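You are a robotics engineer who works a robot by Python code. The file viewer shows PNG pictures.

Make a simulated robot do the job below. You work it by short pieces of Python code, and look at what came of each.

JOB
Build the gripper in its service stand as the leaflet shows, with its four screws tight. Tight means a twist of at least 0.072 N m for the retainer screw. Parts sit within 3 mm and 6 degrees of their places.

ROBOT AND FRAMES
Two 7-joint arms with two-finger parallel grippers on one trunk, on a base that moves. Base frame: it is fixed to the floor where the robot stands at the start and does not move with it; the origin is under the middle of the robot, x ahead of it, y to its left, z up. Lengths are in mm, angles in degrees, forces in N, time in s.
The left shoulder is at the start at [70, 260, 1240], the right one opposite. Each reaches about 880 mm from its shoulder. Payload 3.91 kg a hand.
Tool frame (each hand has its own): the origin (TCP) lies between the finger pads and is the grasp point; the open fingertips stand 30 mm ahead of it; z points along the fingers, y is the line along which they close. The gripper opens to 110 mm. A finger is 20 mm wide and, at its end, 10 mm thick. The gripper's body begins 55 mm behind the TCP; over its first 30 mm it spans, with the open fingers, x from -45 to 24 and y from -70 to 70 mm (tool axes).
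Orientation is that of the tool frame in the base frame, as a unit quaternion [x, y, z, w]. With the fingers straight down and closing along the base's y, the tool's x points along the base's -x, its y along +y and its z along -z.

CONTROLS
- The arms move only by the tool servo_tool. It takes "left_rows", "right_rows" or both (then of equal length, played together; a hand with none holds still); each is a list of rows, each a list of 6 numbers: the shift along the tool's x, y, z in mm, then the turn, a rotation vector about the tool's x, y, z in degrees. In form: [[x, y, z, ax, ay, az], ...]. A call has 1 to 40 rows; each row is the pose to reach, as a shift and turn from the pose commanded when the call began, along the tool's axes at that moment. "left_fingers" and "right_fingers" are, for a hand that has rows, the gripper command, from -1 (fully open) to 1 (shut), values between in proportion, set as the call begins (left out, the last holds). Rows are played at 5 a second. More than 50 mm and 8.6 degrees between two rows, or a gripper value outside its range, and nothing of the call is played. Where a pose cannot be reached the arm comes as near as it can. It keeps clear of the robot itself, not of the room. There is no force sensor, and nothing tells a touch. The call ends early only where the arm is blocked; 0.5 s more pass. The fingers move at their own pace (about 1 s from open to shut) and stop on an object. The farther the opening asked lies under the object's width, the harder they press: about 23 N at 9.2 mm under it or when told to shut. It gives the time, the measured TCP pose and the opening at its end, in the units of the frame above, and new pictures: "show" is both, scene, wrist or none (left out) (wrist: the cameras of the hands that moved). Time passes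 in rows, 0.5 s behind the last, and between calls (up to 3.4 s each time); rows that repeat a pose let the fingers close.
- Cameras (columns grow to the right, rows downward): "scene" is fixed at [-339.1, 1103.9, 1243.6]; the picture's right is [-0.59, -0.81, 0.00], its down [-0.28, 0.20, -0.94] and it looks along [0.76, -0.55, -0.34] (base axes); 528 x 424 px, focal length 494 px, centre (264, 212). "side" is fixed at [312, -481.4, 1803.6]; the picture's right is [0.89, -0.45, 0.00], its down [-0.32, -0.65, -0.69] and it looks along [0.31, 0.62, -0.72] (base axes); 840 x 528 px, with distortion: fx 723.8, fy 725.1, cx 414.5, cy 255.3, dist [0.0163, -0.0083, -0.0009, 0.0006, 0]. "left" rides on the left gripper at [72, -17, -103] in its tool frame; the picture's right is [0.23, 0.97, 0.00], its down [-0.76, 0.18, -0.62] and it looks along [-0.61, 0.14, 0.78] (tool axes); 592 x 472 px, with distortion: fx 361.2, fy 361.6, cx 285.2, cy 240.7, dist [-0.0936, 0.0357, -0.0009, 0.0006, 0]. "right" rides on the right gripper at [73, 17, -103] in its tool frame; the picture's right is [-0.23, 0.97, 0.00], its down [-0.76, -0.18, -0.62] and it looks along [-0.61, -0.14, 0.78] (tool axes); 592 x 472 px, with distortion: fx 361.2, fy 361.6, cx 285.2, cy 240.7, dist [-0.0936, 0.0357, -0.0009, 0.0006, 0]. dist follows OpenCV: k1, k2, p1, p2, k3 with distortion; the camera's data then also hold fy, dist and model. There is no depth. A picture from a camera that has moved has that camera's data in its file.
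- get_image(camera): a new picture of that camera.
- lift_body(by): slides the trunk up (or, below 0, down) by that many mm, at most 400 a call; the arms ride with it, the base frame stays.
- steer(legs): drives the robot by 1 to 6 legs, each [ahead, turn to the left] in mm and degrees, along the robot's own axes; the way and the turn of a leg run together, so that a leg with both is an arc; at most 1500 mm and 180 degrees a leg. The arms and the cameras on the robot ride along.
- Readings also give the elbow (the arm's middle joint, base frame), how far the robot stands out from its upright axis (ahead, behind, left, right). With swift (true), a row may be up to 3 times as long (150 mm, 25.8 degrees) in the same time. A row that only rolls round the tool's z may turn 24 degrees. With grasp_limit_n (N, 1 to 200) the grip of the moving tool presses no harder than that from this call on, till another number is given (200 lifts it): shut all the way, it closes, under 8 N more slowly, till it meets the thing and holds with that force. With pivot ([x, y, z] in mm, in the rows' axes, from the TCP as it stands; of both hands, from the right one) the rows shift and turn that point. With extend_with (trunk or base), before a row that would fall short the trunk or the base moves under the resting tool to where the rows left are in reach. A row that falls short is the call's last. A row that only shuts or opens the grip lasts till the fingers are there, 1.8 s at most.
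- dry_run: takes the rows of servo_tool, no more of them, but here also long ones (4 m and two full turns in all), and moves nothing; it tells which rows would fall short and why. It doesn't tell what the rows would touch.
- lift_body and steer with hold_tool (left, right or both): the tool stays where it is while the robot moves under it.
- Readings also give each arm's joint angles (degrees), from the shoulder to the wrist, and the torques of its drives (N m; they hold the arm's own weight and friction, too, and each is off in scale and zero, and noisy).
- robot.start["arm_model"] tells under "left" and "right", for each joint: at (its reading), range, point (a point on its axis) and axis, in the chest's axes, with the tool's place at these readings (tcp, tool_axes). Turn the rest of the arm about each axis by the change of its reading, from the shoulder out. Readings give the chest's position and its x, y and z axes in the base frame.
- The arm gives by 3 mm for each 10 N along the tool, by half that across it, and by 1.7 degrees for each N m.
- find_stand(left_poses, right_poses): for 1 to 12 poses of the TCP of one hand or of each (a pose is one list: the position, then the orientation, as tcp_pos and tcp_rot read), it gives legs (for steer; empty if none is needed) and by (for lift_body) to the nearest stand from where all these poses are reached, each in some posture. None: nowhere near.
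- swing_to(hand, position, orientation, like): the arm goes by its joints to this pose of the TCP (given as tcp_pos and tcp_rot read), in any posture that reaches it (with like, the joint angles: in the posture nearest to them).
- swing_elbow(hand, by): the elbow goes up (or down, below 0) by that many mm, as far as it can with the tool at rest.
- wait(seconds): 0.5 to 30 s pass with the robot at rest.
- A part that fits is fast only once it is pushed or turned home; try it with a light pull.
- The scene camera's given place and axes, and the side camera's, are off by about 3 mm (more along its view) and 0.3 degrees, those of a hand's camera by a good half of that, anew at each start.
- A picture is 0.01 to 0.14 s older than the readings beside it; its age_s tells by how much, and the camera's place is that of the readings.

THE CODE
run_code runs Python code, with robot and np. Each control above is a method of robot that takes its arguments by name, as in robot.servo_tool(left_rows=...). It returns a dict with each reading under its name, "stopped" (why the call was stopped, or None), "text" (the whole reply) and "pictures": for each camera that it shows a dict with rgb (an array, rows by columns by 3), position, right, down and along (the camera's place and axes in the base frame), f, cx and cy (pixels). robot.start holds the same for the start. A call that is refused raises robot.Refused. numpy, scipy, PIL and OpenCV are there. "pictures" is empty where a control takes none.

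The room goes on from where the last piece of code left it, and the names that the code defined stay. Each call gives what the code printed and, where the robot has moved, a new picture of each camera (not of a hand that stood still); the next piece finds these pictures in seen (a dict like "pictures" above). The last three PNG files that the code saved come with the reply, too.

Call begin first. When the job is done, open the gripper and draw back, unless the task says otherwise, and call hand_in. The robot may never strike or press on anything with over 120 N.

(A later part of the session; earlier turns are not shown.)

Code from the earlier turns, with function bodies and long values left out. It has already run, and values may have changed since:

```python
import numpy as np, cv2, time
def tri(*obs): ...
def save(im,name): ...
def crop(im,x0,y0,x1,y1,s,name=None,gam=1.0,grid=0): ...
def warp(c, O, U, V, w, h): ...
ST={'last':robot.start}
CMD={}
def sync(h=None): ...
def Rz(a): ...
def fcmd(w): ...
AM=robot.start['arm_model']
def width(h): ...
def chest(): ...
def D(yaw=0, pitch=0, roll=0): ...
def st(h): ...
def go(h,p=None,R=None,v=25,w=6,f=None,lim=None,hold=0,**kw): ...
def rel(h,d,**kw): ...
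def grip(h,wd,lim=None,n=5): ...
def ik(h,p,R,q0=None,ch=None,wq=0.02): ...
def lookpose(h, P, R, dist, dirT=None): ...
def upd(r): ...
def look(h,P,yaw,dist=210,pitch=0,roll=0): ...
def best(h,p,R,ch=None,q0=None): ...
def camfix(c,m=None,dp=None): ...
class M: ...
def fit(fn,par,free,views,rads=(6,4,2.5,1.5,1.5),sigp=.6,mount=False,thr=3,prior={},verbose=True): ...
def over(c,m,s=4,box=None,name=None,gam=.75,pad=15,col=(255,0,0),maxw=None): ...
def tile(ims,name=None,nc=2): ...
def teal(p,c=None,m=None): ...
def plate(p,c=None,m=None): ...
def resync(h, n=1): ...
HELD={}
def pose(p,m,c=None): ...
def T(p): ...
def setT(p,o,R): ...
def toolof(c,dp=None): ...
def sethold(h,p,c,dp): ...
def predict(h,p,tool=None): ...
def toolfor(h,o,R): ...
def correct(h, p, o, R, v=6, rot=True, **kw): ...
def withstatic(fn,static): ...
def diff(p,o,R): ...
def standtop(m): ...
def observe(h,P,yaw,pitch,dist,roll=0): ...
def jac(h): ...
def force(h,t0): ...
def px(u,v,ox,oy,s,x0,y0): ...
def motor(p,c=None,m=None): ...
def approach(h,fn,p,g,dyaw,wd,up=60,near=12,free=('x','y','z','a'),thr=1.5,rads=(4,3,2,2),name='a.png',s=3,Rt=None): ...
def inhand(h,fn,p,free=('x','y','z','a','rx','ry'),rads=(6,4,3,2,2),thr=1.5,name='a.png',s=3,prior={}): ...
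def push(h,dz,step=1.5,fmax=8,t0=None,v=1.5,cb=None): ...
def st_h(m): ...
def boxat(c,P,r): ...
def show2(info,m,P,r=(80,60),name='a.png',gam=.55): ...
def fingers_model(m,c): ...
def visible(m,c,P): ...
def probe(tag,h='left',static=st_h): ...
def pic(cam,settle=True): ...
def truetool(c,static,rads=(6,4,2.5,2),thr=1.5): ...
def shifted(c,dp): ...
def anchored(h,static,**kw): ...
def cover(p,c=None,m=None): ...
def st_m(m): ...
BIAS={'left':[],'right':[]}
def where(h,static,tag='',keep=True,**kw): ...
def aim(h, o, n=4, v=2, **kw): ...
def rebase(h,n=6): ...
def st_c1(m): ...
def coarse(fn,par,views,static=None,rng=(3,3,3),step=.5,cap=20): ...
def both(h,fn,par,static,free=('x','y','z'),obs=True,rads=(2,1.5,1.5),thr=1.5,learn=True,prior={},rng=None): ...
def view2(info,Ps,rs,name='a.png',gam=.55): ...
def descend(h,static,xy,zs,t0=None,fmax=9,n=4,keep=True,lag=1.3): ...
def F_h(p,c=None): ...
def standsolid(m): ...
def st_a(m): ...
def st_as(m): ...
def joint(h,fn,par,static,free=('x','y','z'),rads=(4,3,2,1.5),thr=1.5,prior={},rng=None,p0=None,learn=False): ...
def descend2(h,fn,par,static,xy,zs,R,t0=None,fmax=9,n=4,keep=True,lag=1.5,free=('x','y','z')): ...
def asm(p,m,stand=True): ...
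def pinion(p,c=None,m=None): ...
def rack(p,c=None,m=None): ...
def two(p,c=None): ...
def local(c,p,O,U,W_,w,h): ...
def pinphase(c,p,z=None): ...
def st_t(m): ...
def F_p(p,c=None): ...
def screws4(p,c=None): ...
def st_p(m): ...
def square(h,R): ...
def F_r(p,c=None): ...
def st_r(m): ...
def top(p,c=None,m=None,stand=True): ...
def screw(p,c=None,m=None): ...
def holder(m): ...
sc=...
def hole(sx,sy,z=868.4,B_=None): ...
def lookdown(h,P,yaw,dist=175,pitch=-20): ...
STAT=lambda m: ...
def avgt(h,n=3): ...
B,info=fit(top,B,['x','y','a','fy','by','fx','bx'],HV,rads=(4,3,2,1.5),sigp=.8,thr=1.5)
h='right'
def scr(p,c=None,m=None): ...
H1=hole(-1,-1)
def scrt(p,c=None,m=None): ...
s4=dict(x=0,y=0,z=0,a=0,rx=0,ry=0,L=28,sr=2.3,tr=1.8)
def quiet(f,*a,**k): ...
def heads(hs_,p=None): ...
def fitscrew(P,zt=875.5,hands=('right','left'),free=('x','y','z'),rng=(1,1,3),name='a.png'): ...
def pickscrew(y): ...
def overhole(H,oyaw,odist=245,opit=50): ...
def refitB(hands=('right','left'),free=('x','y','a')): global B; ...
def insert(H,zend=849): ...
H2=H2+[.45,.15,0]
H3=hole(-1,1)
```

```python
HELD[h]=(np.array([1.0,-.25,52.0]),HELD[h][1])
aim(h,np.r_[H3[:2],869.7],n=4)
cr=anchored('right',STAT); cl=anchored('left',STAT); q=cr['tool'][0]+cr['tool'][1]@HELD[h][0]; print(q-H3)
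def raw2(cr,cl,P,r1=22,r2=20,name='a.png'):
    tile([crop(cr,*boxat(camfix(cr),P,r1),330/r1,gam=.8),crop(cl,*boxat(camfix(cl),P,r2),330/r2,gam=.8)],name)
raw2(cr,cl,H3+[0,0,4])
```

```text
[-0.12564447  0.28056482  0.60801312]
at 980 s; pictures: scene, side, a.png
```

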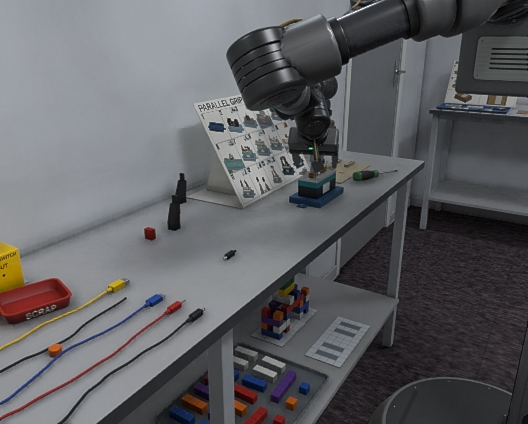

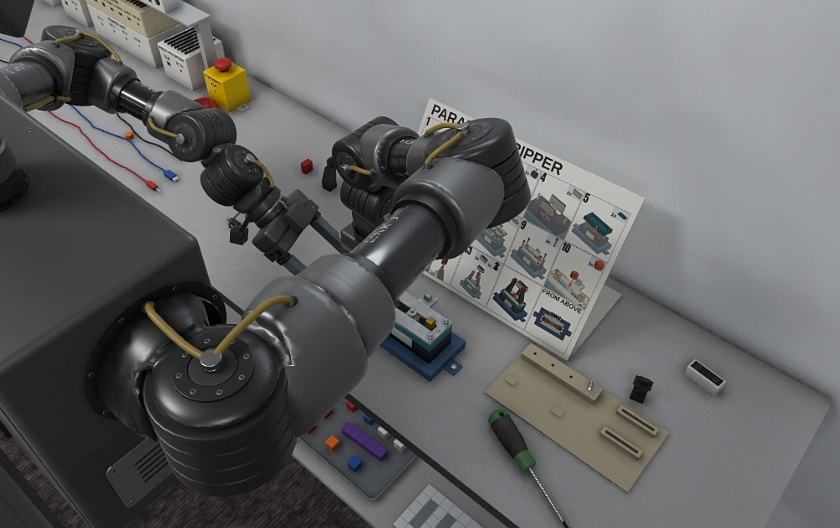

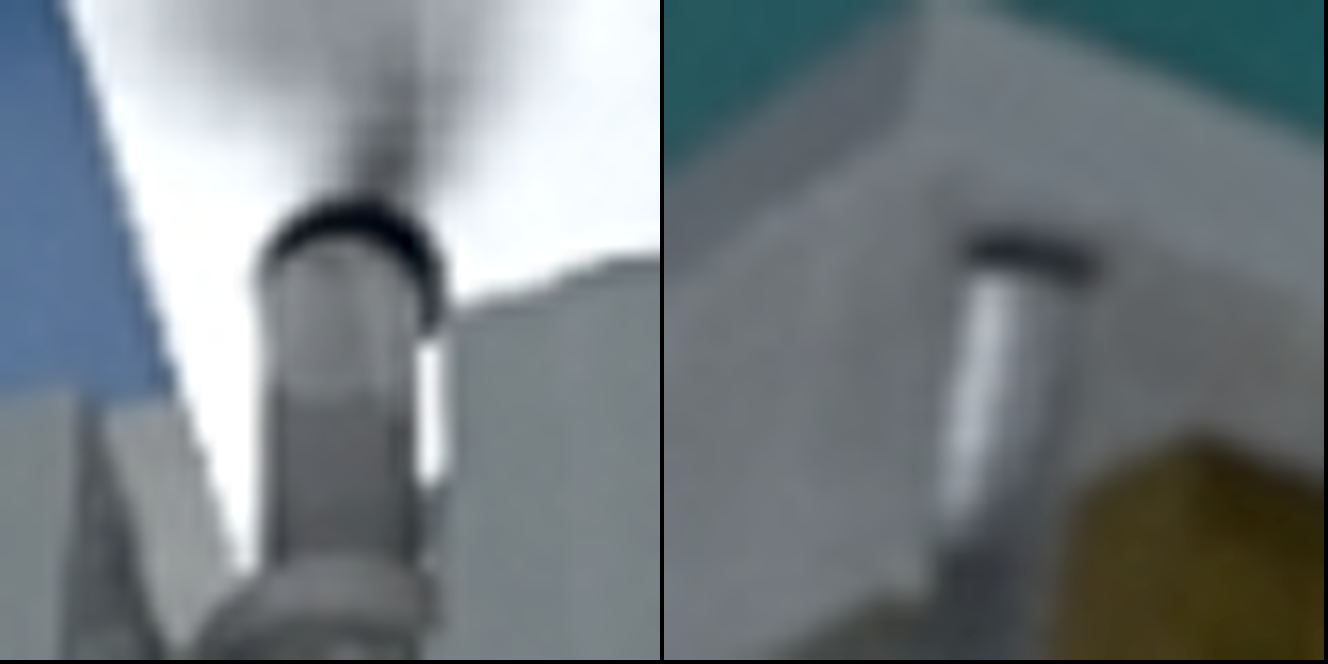

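```python
def insert(H,zend=849,zs=None):
    h='right'; t0=avgt(h,3)
    zs=zs or [868,866.5,864.5,862.5,860,856,852,zend]
    ok,q,c=descend(h,STAT,H,zs,t0,fmax=3.5,n=4)
    if not ok:
        cl=pic('left'); tile([crop(c,230,120,340,230,6,gam=.7),crop(cl,*boxat(camfix(cl),H+[0,0,5],35),9,gam=.6)],'a.png'); raise RuntimeError('blocked')
    grip(h,15,n=3); rel(h,[0,0,22],v=6)
    return fitscrew(H,name='c.png')
p=insert(H3)
refitB(); H4=hole(1,1); print(H4)
pickscrew(-352)
overhole(H4,-70,240,47)
```

```text
z 868.0 err [-0.03  0.27  1.04] F [ 0.8 -0.6 -1.9]
  z 866.5 err [-0.5   1.03  0.24] F [-0.4 -1.2  1.5]
  z 864.5 err [-0.88  0.69 -0.42] F [ 0.1 -0.2 -0.4]
  z 862.5 err [-0.75  0.81 -0.8 ] F [ 0.1 -1.3  1. ]
  z 860.0 err [ 0.08 -0.58  0.18] F [ 0.3 -1.2  1.1]
  z 856.0 err [ 0.22 -0.08 -0.71] F [-1.1  0.2  0.4]
  z 852.0 err [ 0.1  -0.31  0.06] F [-0.  -0.9  1.1]
  z 849.0 err [ 0.05 -0.36  0.24] F [-0.3 -1.3  1.2]
  coarse [ 0.   -0.25  1.25]
x=654.56(0.15) y=-7.45(0.13) z=876.67(0.20) | n 694 med 0.36
x=674.77(0.16) y=-63.14(0.15) a=0.41(0.07) | n 611 med 0.34
[694.43250571  -6.80009791 868.4       ]
  coarse [-0.5  0.5  0. ]
x=776.63(0.12) y=-351.23(0.16) | n 42 med 0.29
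  coarse [ 1.  -0.5  0. ]
x=777.61(0.10) y=-351.80(0.13) | n 40 med 0.13
rel [ -0.16  -0.99 -24.47]
w 8.1
left p [652.7  81.7 952. ] ypr [-70.2  46.9   0.1] w 80.0 | err [-2.3  1.4 -0.6] [ 0.1  0.  -0.2] q [ 66.  39. -96. 110. -26. -15.  70.] stop None
   tip err [ 0.86  0.14 -0.79] tilt -0.3 -0.8 held [ 1.31  0.11 51.67] bias [-1.4  -0.3   0.88]
   tip err [0.11 0.78 0.91] tilt -0.2 -1.0 held [ 1.44  0.07 51.51] bias [-1.23  0.2   2.09]
   tip err [0.49 1.24 1.37] tilt -0.1 -0.9 held [ 1.53  0.02 51.42] bias [-0.89  0.9   2.79]
   tip err [-0.1   0.96 -0.52] tilt -0.1 -1.2 held [ 1.17 -0.03 52.26] bias [-1.02  0.98  2.13]
at 1025 s; pictures: scene, right, left, side, c.png, b.png, a.png
```

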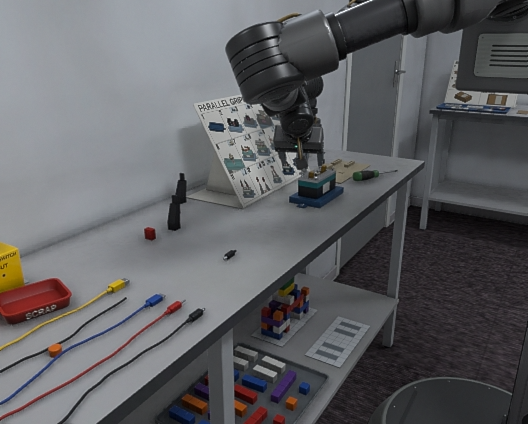

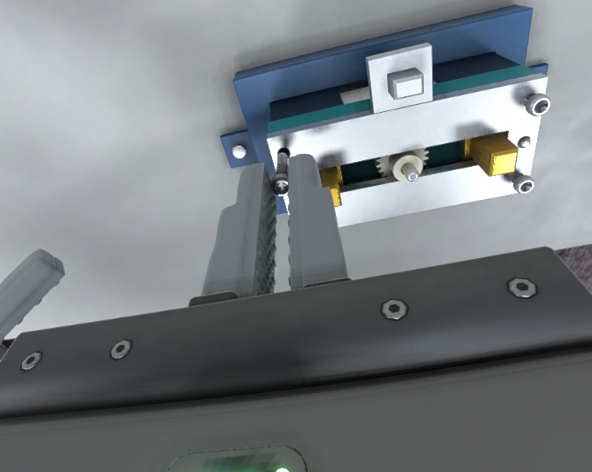

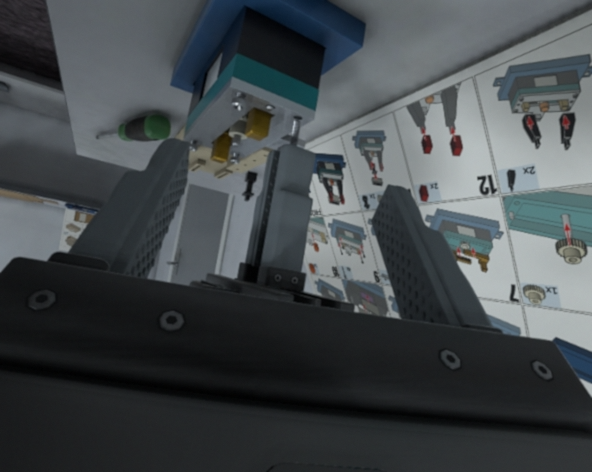

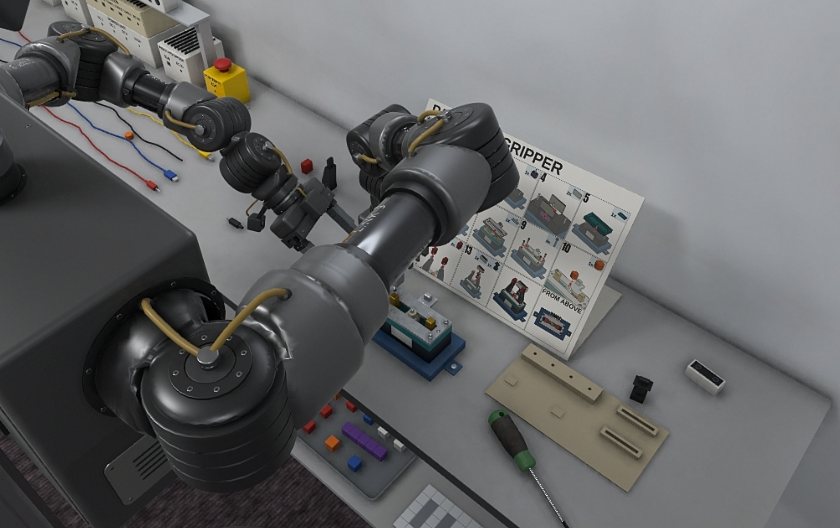

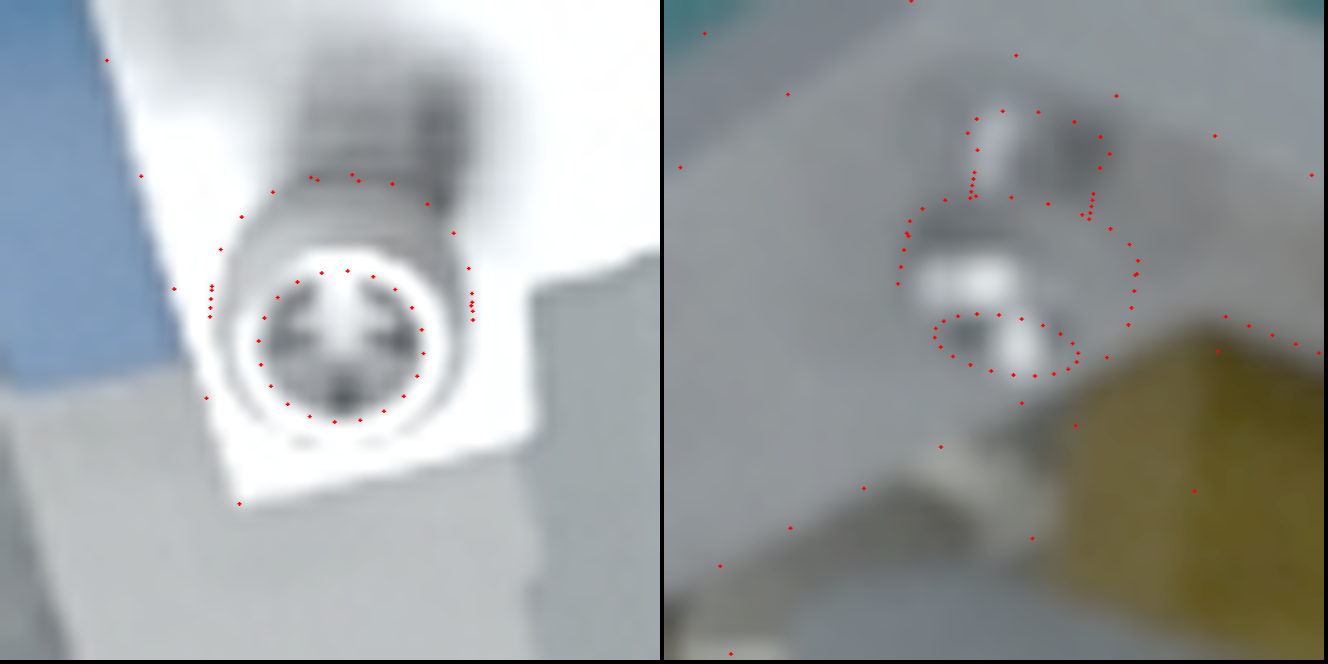

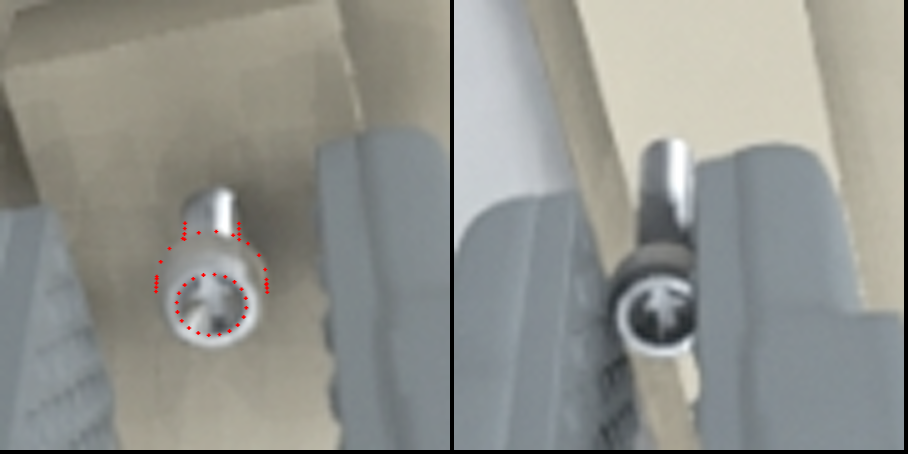

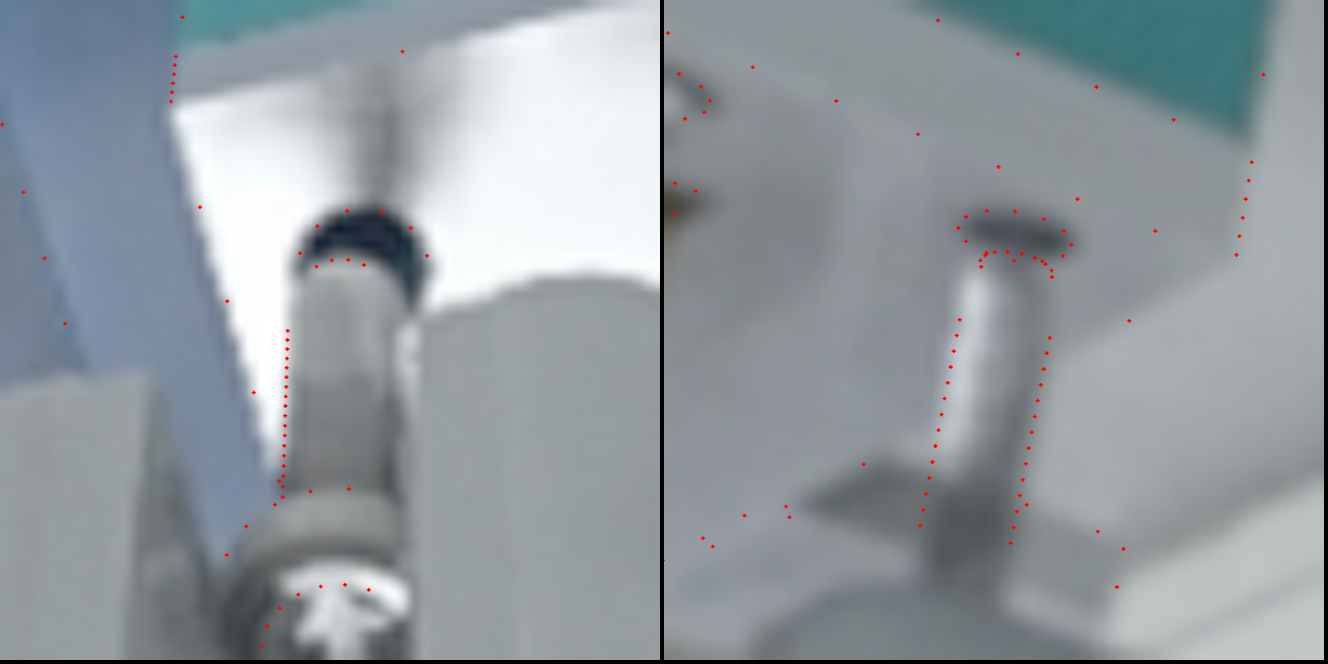

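```python
HELD[h]=(np.array([1.1,0,52.2]),HELD[h][1])
aim(h,np.r_[H4[:2]+[0,-.3],869.7],n=2)
cr=anchored('right',STAT); cl=anchored('left',STAT); q=cr['tool'][0]+cr['tool'][1]@HELD[h][0]; print(q-H4); BIAS[h].append(cr['tool'][0]-CMD[h][0])
raw2(cr,cl,H4+[0,0,4])
```

```text
[ 0.41794503 -0.45328433  0.2792185 ]
at 1026 s; pictures: scene, side, a.png
```

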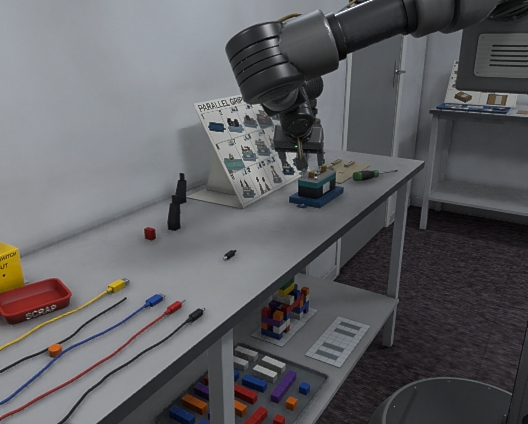

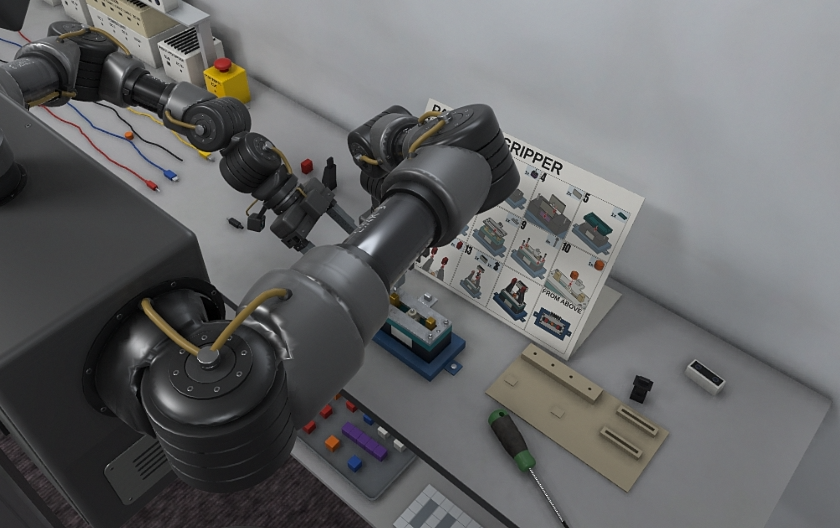

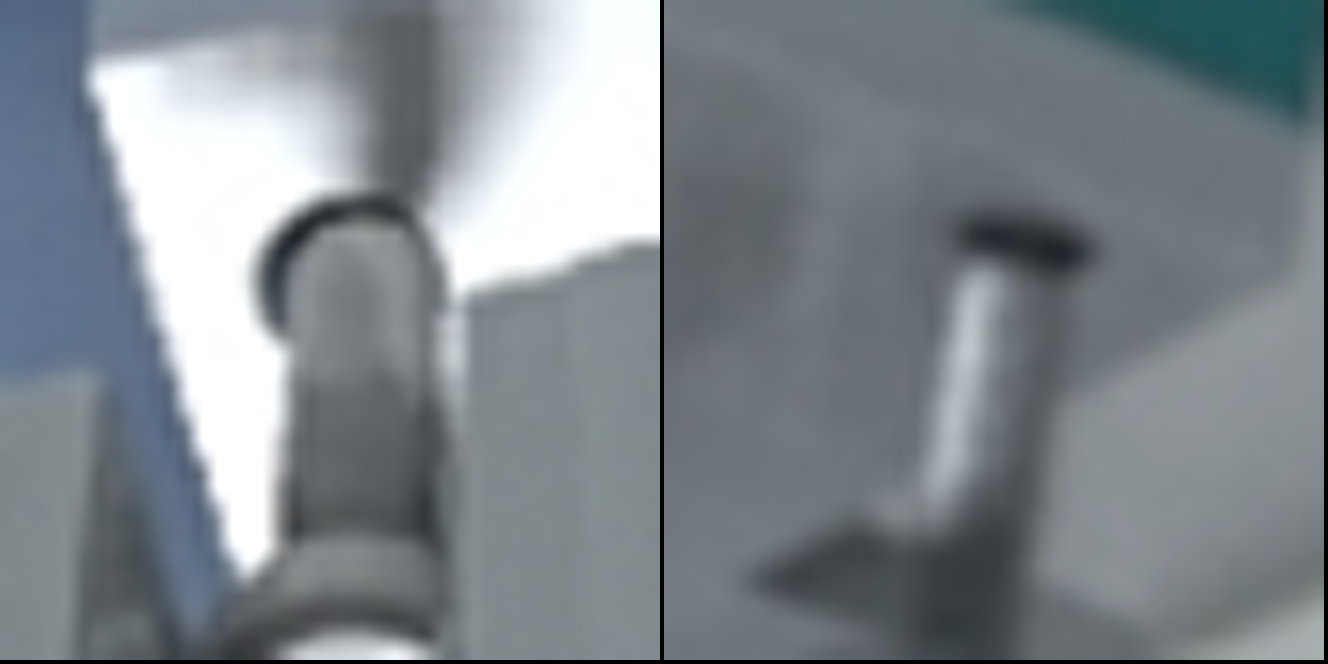

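```python
p=insert(H4)
go('right',np.r_[CMD[h][0][:2],950],v=15)
go('right',[640,-280,960],D(110),f=fcmd(70),w=8)
cA=look('right',[605,-350,815],70,260,0); st('right')
save(cA['rgb'],'a.png')
cl=pic('left'); 
```

```text
z 868.0 err [ 0.64 -0.29 -0.35] F [-0.5 -0.5  0.6]
  z 866.5 err [-0.58  0.19 -0.01] F [ 0.1 -0.2 -0.9]
  z 864.5 err [ 0.42  0.84 -0.26] F [-1.  -0.6  1.8]
  z 862.5 err [-0.16  0.42 -0.52] F [-0.7 -0.9  1.4]
  z 860.0 err [-0.13  0.65 -0.22] F [ 0.7 -0.5  0.4]
  z 856.0 err [ 0.19 -0.35 -0.7 ] F [ 0.7 -0.5  0.6]
  z 852.0 err [0.9  0.94 0.16] F [ 0.2 -1.1  0.5]
  z 849.0 err [-0.19  0.46  0.29] F [ 0.2 -0.4  0.6]
  coarse [0. 0. 1.]
x=694.57(0.14) y=-7.01(0.14) z=876.47(0.19) | n 825 med 0.34
right p [ 590.9 -360.7  956.8] ypr [70.2  0.2 -0. ] w 69.7 | err [-0.2  0.7  2. ] [ 0.2 -0.1  0.2] q [  88.   55. -110.  116.  -70.  -10.   79.] stop None
at 1048 s; pictures: scene, right, side, c.png, a.png
```

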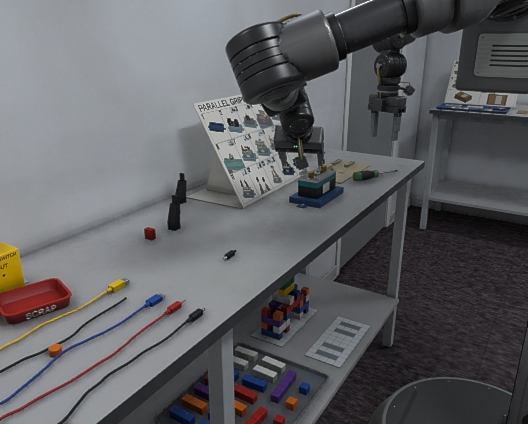

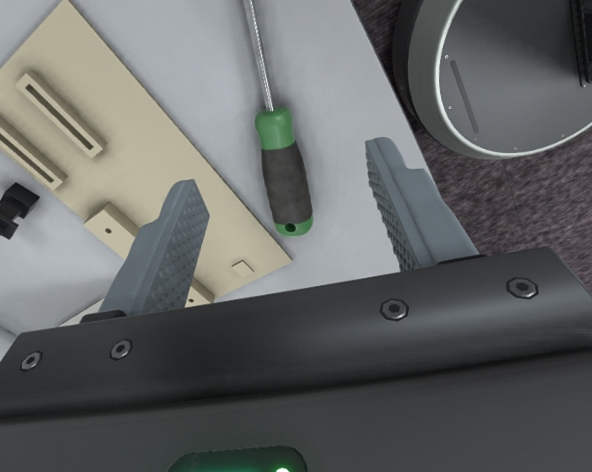

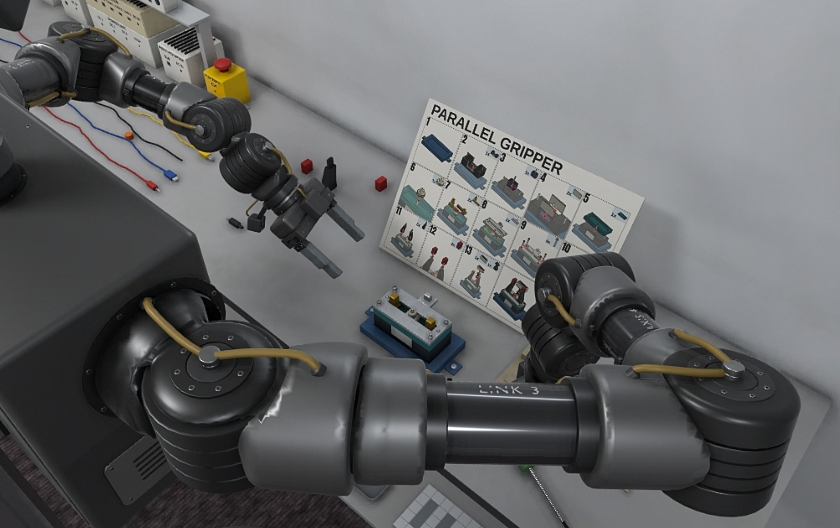

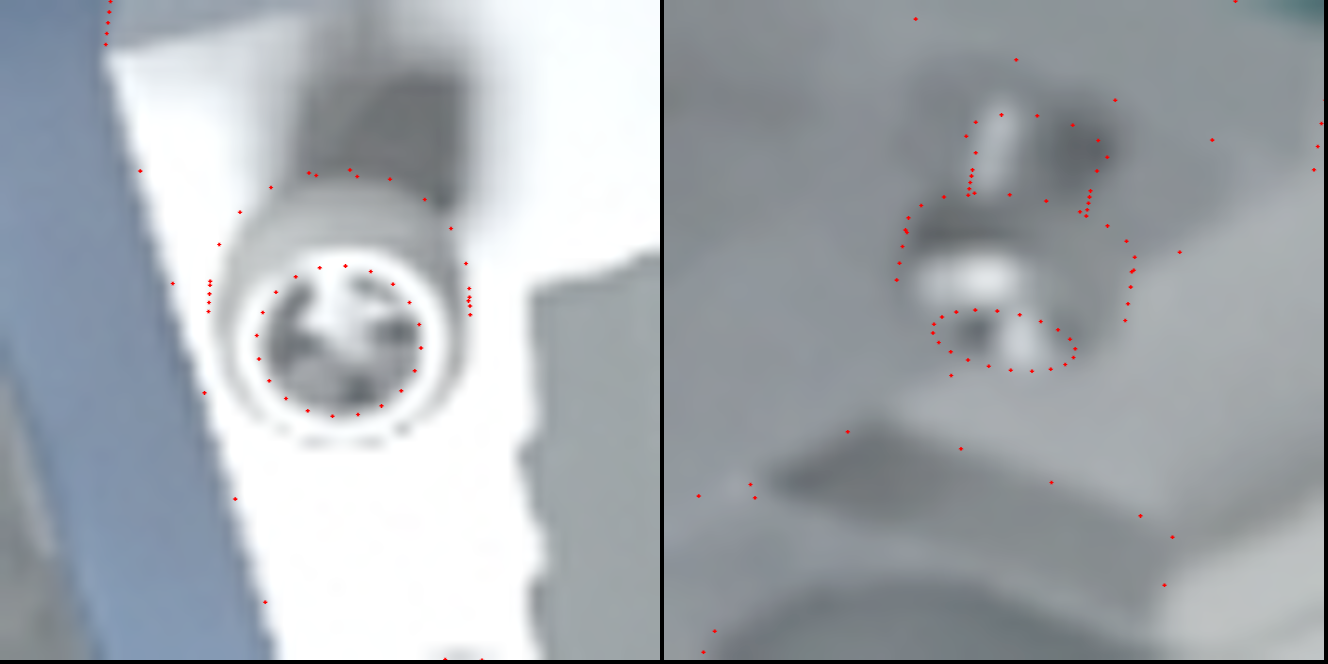

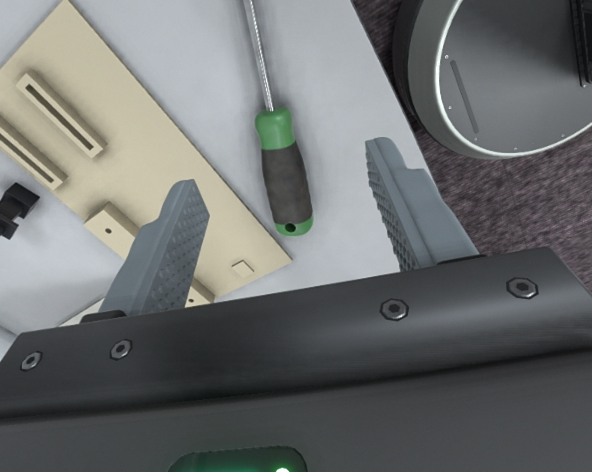

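```python
SV=[cA]
SV.append(look('right',[590,-385,815],67,230,0))
SV.append(look('right',[568,-440,815],150,190,0))
SV.append(look('right',[618,-320,815],157,215,-10)); st('right')
tile([c['rgb'][:330] for c in SV],'a.png')
```

```text
right p [ 600.9 -315.6  914.2] ypr [156.8  -9.8  -0.3] w 69.7 | err [0.1 2.1 3. ] [ 0.4  0.1 -0.2] q [  86.   45. -119.  118.  -62.  -26.    3.] stop None
at 1055 s; pictures: scene, right, side, a.png
```

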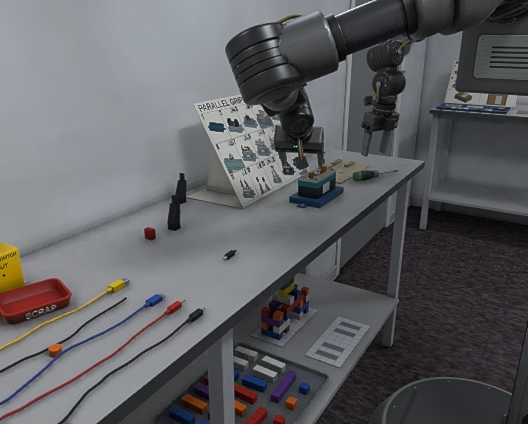

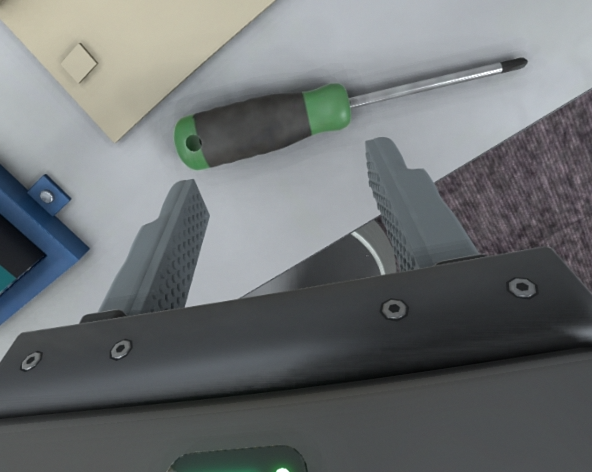

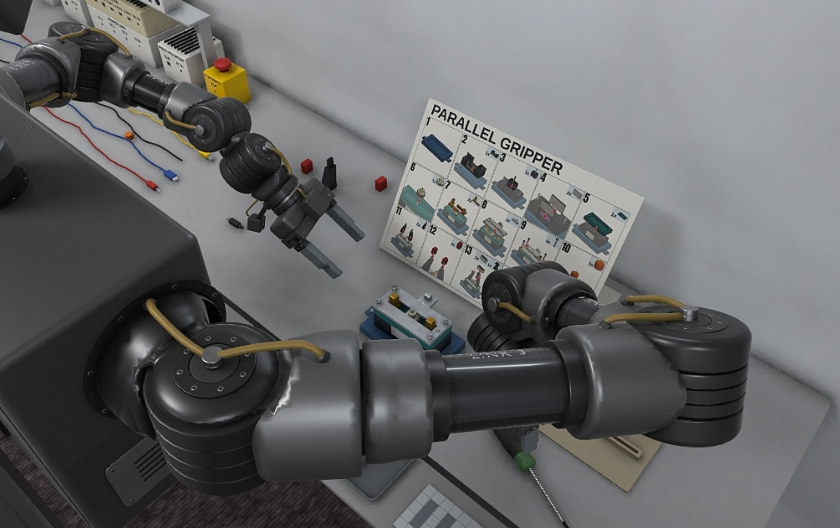

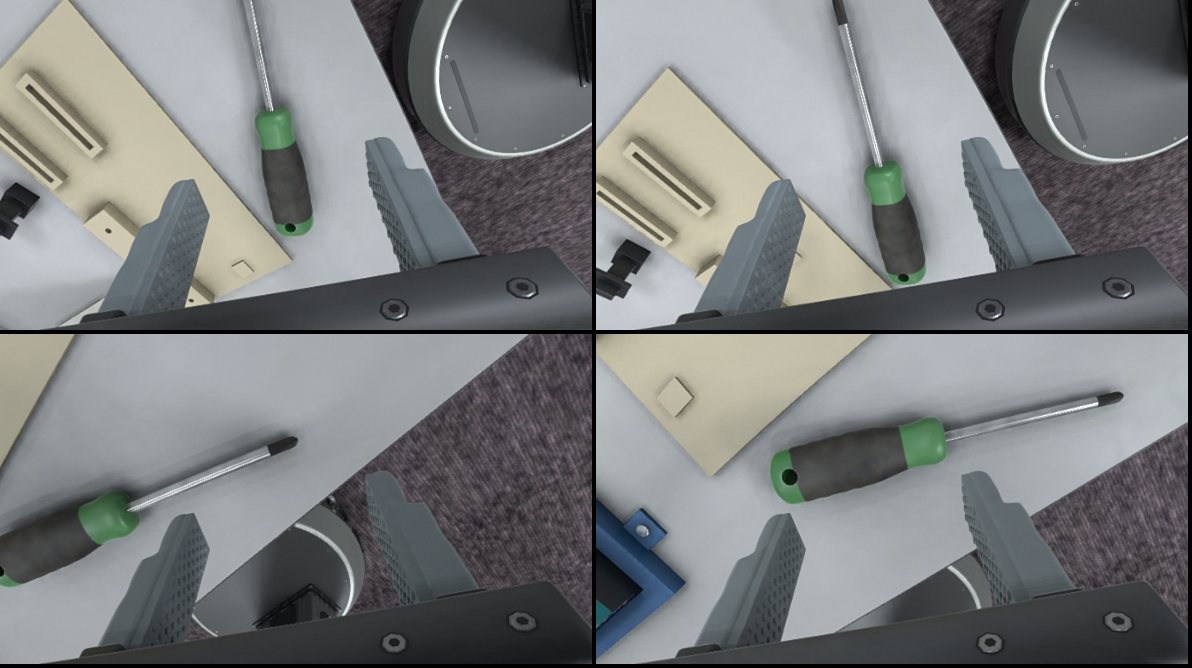

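```python
C=[camfix(c) for c in SV]; csd=camfix(pic('side'))
tipP,e=tri((C[2],(298,440-334)),(C[3],(527.5,62.5))); print(tipP,e)
blk,e=tri((C[1],(843-596,23)),(C[2],(270,450-334)),(C[3],(502,67))); print(blk,e)
neck,e=tri((C[0],(270,111)),(C[1],(879-596,165)),(C[2],(128,510-334)),(C[3],(349,102.5))); print(neck,e)
ax=(blk-neck)/np.linalg.norm(blk-neck); print(ax,np.degrees(np.arctan2(ax[1],ax[0])))
def along(c,O,ax,s0,s1,hw,s=5,gam=.7):
    v=c['position']-O; v-=ax*(v@ax); v/=np.linalg.norm(v); w=np.cross(ax,v)
    im=warp(c,O+ax*s0-w*hw,ax/s,w/s,int((s1-s0)*s),int(2*hw*s)); im=np.ascontiguousarray((255*(im/255.)**gam).astype(np.uint8))
    for a in range(int(np.ceil(s0/10)*10),int(s1),10):
        X=int((a-s0)*s); cv2.putText(im,str(a),(X-8,12),0,.35,(255,0,0),1)
        for b in range(-int(hw//5)*5,int(hw)+1,5): cv2.circle(im,(X,int((b+hw)*s)),1,(255,0,255),-1)
    return im
tile([along(C[3],neck,ax,-120,115,22,6),along(C[1],neck,ax,-120,115,22,6),along(C[2],neck,ax,-120,115,22,6)],'a.png',nc=1)
```

```text
[ 564.1976059  -452.73636638  805.90195241] [0.8135056325432937, 0.7457089597725387]
[ 570.44648311 -438.79453655  807.4361164 ] [1.3380355566145903, 1.3528159789804515, 1.0576739950469884]
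[ 603.74585127 -358.06084071  813.07141892] [0.9096180821480878, 1.3116459547558563, 1.0605257922339253, 0.6752768001965661]
[-0.38050745 -0.9225332  -0.06439385] -112.41415732989135
at 1055 s; pictures: a.png
```

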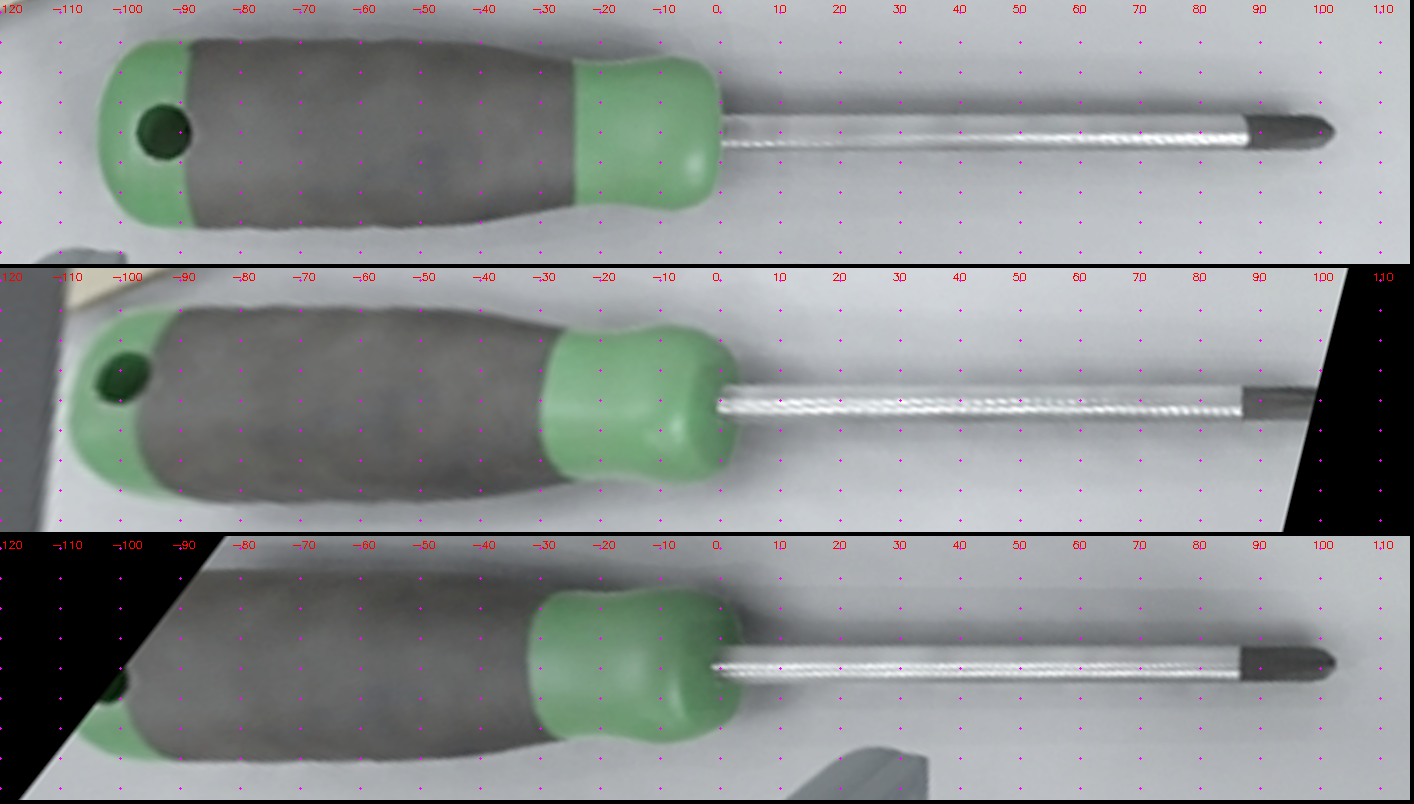

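```python
def drv(p,c=None,m=None):
    m=m or M(); pose(p,m); r=p['r']
    m.cyl(0,0,r,5,100,top=False,bottom=False,ns=40); m.circ(0,0,r,p['zb'],12)
    m.cyl(0,0,p['R'],150,193,top=False,bottom=False,ns=20); m.circ(0,0,p['R'],p['z2'],24)
    m.cyl(0,0,p['rc'],108,127,top=False,bottom=False,ns=8); m.circ(0,0,p['rc'],p['z1'],24)
    m.cyl(0,0,13,127,150,top=False,bottom=False,ns=0); m.cyl(0,0,11,103,108,top=False,bottom=False,ns=0)
    if c is not None and p.get('cone',1):
        o,R=T(p); v=R.T@(c['position']-o); v[2]=0; v/=np.linalg.norm(v); w=np.array([-v[1],v[0],0])
        for sg in(1,-1): m.line(sg*w*.6,sg*w*2.4+[0,0,2.8],4)
    return m
zax=-ax; 
v=C[3]['position']-(neck-ax*93); v-=ax*(v@ax); v/=np.linalg.norm(v); print('hole dir',v)
R0=np.c_[v,np.cross(zax,v),zax]
dv=setT(dict(r=2.95,R=15.75,rc=12.3,zb=15,z1=127,z2=191),neck+ax*102.5,R0); print(dv)
dv,info=fit(drv,dv,['x','y','z','a','ry','rx','r','R','rc','z1','z2','zb'],SV,rads=(3,2,1.5),thr=2,prior={'a':3,'rx':3,'ry':3})
o,R=T(dv); print(o,R[:,2],R[:,0]); DV0=dict(dv); DRV0=(o.copy(),R0.copy())
tile([over(c,drv(dv,c),2.5,maxw=800) for c in info['cams'][1:]],'a.png')
print(AM['left']['range'],AM['right']['range'])
for hd,P in[(60,[620,-90,1020]),(75,[620,-90,1020]),(45,[640,-90,1020]),(60,[660,-60,1020]),(90,[600,-60,1020])]:
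    Rr=D(hd,90); pr=np.array(P)-Rr@[0,0,19]
    q,e=ik('right',pr,Rr); ql,el=ik('left',np.array(P)+[0,0,43],D(hd-90),q0=[85,0,-110,75,-65,0,80])
    print(hd,P,q.round(0),round(e,1),ql.round(0),round(el,1))
for H in(H1,H2,H3,H4):
    for hh,yw in(('left',-180),('right',180)):
        q,e=ik(hh,H+[0,0,168],D(yw),q0=[90,10,-115,85,-60,0,0]); print(hh,H.round(0),q.round(0),round(e,1))
```

```text
hole dir [ 0.12798452 -0.12149411  0.98430643]
{'r': 2.95, 'R': 15.75, 'rc': 12.3, 'zb': 15, 'z1': 127, 'z2': 191, 'x': np.float64(564.743837577454), 'y': np.float64(-452.6204940827969), 'z': np.float64(806.4710490583752), 'a': np.float64(-43.509733749836585), 'ry': np.float64(-79.83591840587945), 'rx': np.float64(-68.59829872711902)}
x=565.39(0.37) y=-452.63(0.49) z=804.96(1.08) a=-43.24(2.05) ry=-80.35(0.98) rx=-68.55(2.02) r=2.43(0.04) R=16.16(0.10) rc=12.15(0.13) z1=127.05(0.71) z2=192.67(1.07) zb=15.46(0.44) | n 614 med 0.27
[ 565.38682658 -452.63114686  804.96348803] [0.37495508 0.92501509 0.06128433] [ 0.1220576  -0.11479169  0.98586247]
[[-66.0, 170.0], [-23.0, 147.0], [-147.0, 147.0], [2.0, 144.0], [-84.0, 84.0], [-115.0, 115.0], [-172.0, 172.0]] [[-66.0, 170.0], [-23.0, 147.0], [-147.0, 147.0], [2.0, 144.0], [-84.0, 84.0], [-115.0, 115.0], [-172.0, 172.0]]
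60 [620, -90, 1020] [ 40.  52. -92. 118.  24.   4.  45.] 0.0 [ 96. -14. -97.  79. -83.   7. 153.] 0.0
75 [620, -90, 1020] [ 45.  52. -88. 110.  10.  21.  51.] 0.0 [ 96. -14. -97.  79. -83.   7. 168.] 0.0
45 [640, -90, 1020] [ 33.  47. -88. 121.  36. -11.  36.] 0.0 [ 96. -15. -97.  74. -83.   8. 133.] 0.0
60 [660, -60, 1020] [ 40.  46. -86. 112.  19.   2.  47.] 0.0 [ 96. -11. -98.  75. -83.   8. 145.] 0.0
90 [600, -60, 1020] [ 46.  47. -83. 104.  -6.  32.  49.] 0.0 [ 96. -11. -98.  79. -83.  14. 171.] 38.1
left [ 655. -119.  868.] [  99.  -22. -112.   65.  -70.   18.   -2.] 0.0
right [ 655. -119.  868.] [ 102.   16. -113.  105.  -68.    6.   -2.] 0.0
left [ 696. -119.  868.] [  92.  -22. -101.   49.  -80.    9.  -18.] 6.8
right [ 696. -119.  868.] [ 102.   14. -114.   95.  -68.   10.   -9.] 0.0
left [654.  -7. 868.] [ 100.   -4. -110.   89.  -70.   10.    2.] 0.0
right [654.  -7. 868.] [ 100.    0. -110.   93.  -70.    9.    3.] 0.0
left [694.  -7. 868.] [ 100.   -5. -112.   78.  -69.   14.   -6.] 0.0
right [694.  -7. 868.] [ 100.   -2. -112.   82.  -69.   13.   -5.] 0.0
at 1055 s; pictures: a.png
```

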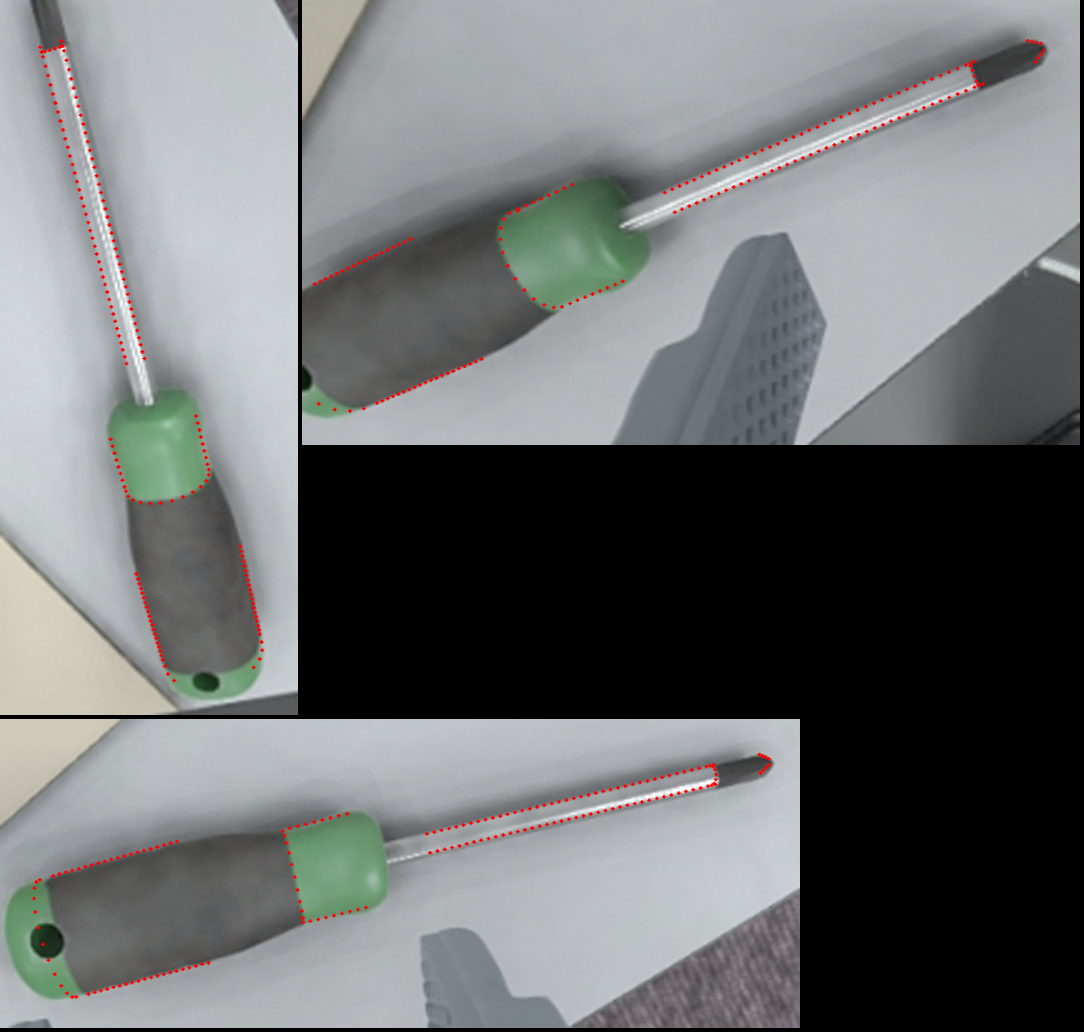

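```python
cp,cR=chest(); print(cp,cR.round(3)); print([k for k in ST['last'] if k not in('text','pictures')])
print({k:ST['last'][k] for k in ST['last'] if 'base' in k or 'trunk' in k or 'stands' in k})
bx=np.array([162,1.5,0])
def chs(turn,dz,sh=(0,0)): return (bx+Rz(turn)@(cp-bx)+[sh[0],sh[1],dz],Rz(turn)@cR)
for turn,dz in[(0,100),(-12,0),(-12,100),(-18,100),(-18,0)]:
    print('turn',turn,'dz',dz)
    for H in(H1,H2,H3,H4):
        q,e,el=best('left',H+[0,0,168],D(-180),ch=chs(turn,dz),q0=[90,10,-115,85,-60,0,0]); print('  ',H.round(0),q.round(0),round(e,1))
    q,e,el=best('right',[615,-340,833],D(67.6),ch=chs(turn,dz),q0=[90,10,-115,85,-60,0,0]); print('   pick',q.round(0),round(e,1))
    for H in(H2,H4):
        R=D(60,55); q,e,el=best('right',lookpose('right',H+[0,0,8],R,215),R,ch=chs(turn,dz),q0=[60,30,-100,110,-20,0,60]); print('   obs',q.round(0),round(e,1))
```

```text
[ 162.77117881    1.80923996 1320.5       ] [[ 1.    -0.007  0.   ]
 [ 0.007  1.    -0.   ]
 [-0.     0.     1.   ]]
['stopped', 'clock', 'left_tcp_pos', 'left_tcp_rot', 'left_width', 'left_joint angles', 'left_joint torques', 'left_elbow', 'right_tcp_pos', 'right_tcp_rot', 'right_width', 'right_joint angles', 'right_joint torques', 'right_elbow', 'trunk travel left (down, up)', 'robot x, y, heading', 'stands out', 'chest position', 'chest axes']
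{'trunk travel left (down, up)': [-832.0, 108.0], 'stands out': [547.0, 284.0, 545.0, 586.0]}
turn 0 dz 100
   [ 655. -119.  868.] [  80.  -23. -103.   49.  -77.   -2.  -17.] 0.0
   [ 696. -119.  868.] [ 78. -23. -96.  38. -78.  -7. -29.] 10.1
   [654.  -7. 868.] [  89.   -6. -116.   81.  -64.    3.   -2.] 0.0
   [694.  -7. 868.] [  89.   -7. -116.   70.  -65.    7.  -11.] 0.0
   pick [ 51.  41. -92.  77. -56. -22.  53.] 0.0
   obs [ 21.  44. -52.  94. -28.  -4.  37.] 0.0
   obs [ 23.  32. -54.  95. -27. -17.  36.] 0.0
turn -12 dz 0
   [ 655. -119.  868.] [ 104.   -6. -117.   85.  -63.   16.   14.] 0.0
   [ 696. -119.  868.] [ 102.   -7. -118.   76.  -64.   19.    6.] 0.0
   [654.  -7. 868.] [ 106.   10. -118.  105.  -62.    8.   15.] 0.0
   [694.  -7. 868.] [ 105.   10. -119.   96.  -62.   12.    7.] 0.0
   pick [  74.   28. -110.   84.  -61.  -11.   66.] 0.0
   obs [ 44.  38. -66. 100. -37.  -7.  52.] 0.0
   obs [ 43.  25. -68. 100. -36. -20.  54.] 0.0
turn -12 dz 100
   [ 655. -119.  868.] [  89.   -7. -116.   76.  -65.    5.    6.] 0.0
   [ 696. -119.  868.] [  88.   -8. -116.   66.  -65.    9.   -2.] 0.0
   [654.  -7. 868.] [  91.    9. -118.   97.  -62.   -2.    8.] 0.0
   [694.  -7. 868.] [  90.    9. -117.   88.  -63.    1.    0.] 0.0
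   pick [ 57.  24. -95.  63. -59. -18.  46.] 0.0
   obs [ 35.  32. -63.  83. -34.  -1.  36.] 0.0
   obs [ 34.  21. -65.  84. -30. -13.  36.] 0.0
turn -18 dz 100
   [ 655. -119.  868.] [  90.    1. -117.   85.  -63.    2.   12.] 0.0
   [ 696. -119.  868.] [  89.    1. -117.   76.  -64.    6.    4.] 0.0
   [654.  -7. 868.] [  91.   17. -118.  104.  -62.   -5.   13.] 0.0
   [694.  -7. 868.] [  91.   18. -118.   95.  -63.   -2.    5.] 0.0
   pick [ 57.  14. -94.  52. -60. -17.  39.] 0.0
   obs [ 40.  25. -68.  77. -35.   1.  34.] 0.0
   obs [ 38.  14. -70.  77. -31. -10.  36.] 0.0
turn -18 dz 0
   [ 655. -119.  868.] [ 104.    1. -118.   93.  -62.   13.   19.] 0.0
   [ 696. -119.  868.] [ 104.    1. -119.   85.  -63.   16.   11.] 0.0
   [654.  -7. 868.] [ 106.   17. -119.  112.  -62.    6.   20.] 0.0
   [694.  -7. 868.] [ 106.   18. -120.  104.  -63.    9.   11.] 0.0
   pick [  75.   19. -110.   76.  -62.   -8.   62.] 0.0
   obs [ 49.  31. -71.  94. -38.  -4.  51.] 0.0
   obs [ 47.  19. -72.  94. -37. -17.  53.] 0.0
at 1055 s; pictures: none, as the robot has not moved
```

```python
go('left',[600,180,1040],D(-70,10),w=8); go('right',[640,-230,980],D(82),w=8)
r=upd(robot.steer(legs=[[0,-14]])); sync(); print(r['stopped'],r['robot x, y, heading']); print(chest()); st('left'); st('right')
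```

```text
None [149.6, 62.9, 9.0]
(array([ 163.19035622,    2.8262406 , 1318.7       ]), array([[ 0.97219067,  0.234248  ,  0.00077276],
       [-0.234248  ,  0.97219067,  0.00108759],
       [-0.0005    , -0.0012    ,  1.        ]]))
left p [ 630.5   72.2 1041.7] ypr [-84.  10.  -0.] w 80.0 | err [0. 0. 0.] [0. 0. 0.] q [  96.   34. -103.  125.  -70.   -4.  109.] stop None
right p [ 569.9 -337.2  981.8] ypr [68.   0.1 -0.1] w 69.7 | err [0. 0. 0.] [0. 0. 0.] q [  90.   34. -106.  110.  -75.   -6.   84.] stop None
at 1062 s; pictures: scene, right, left, side
```

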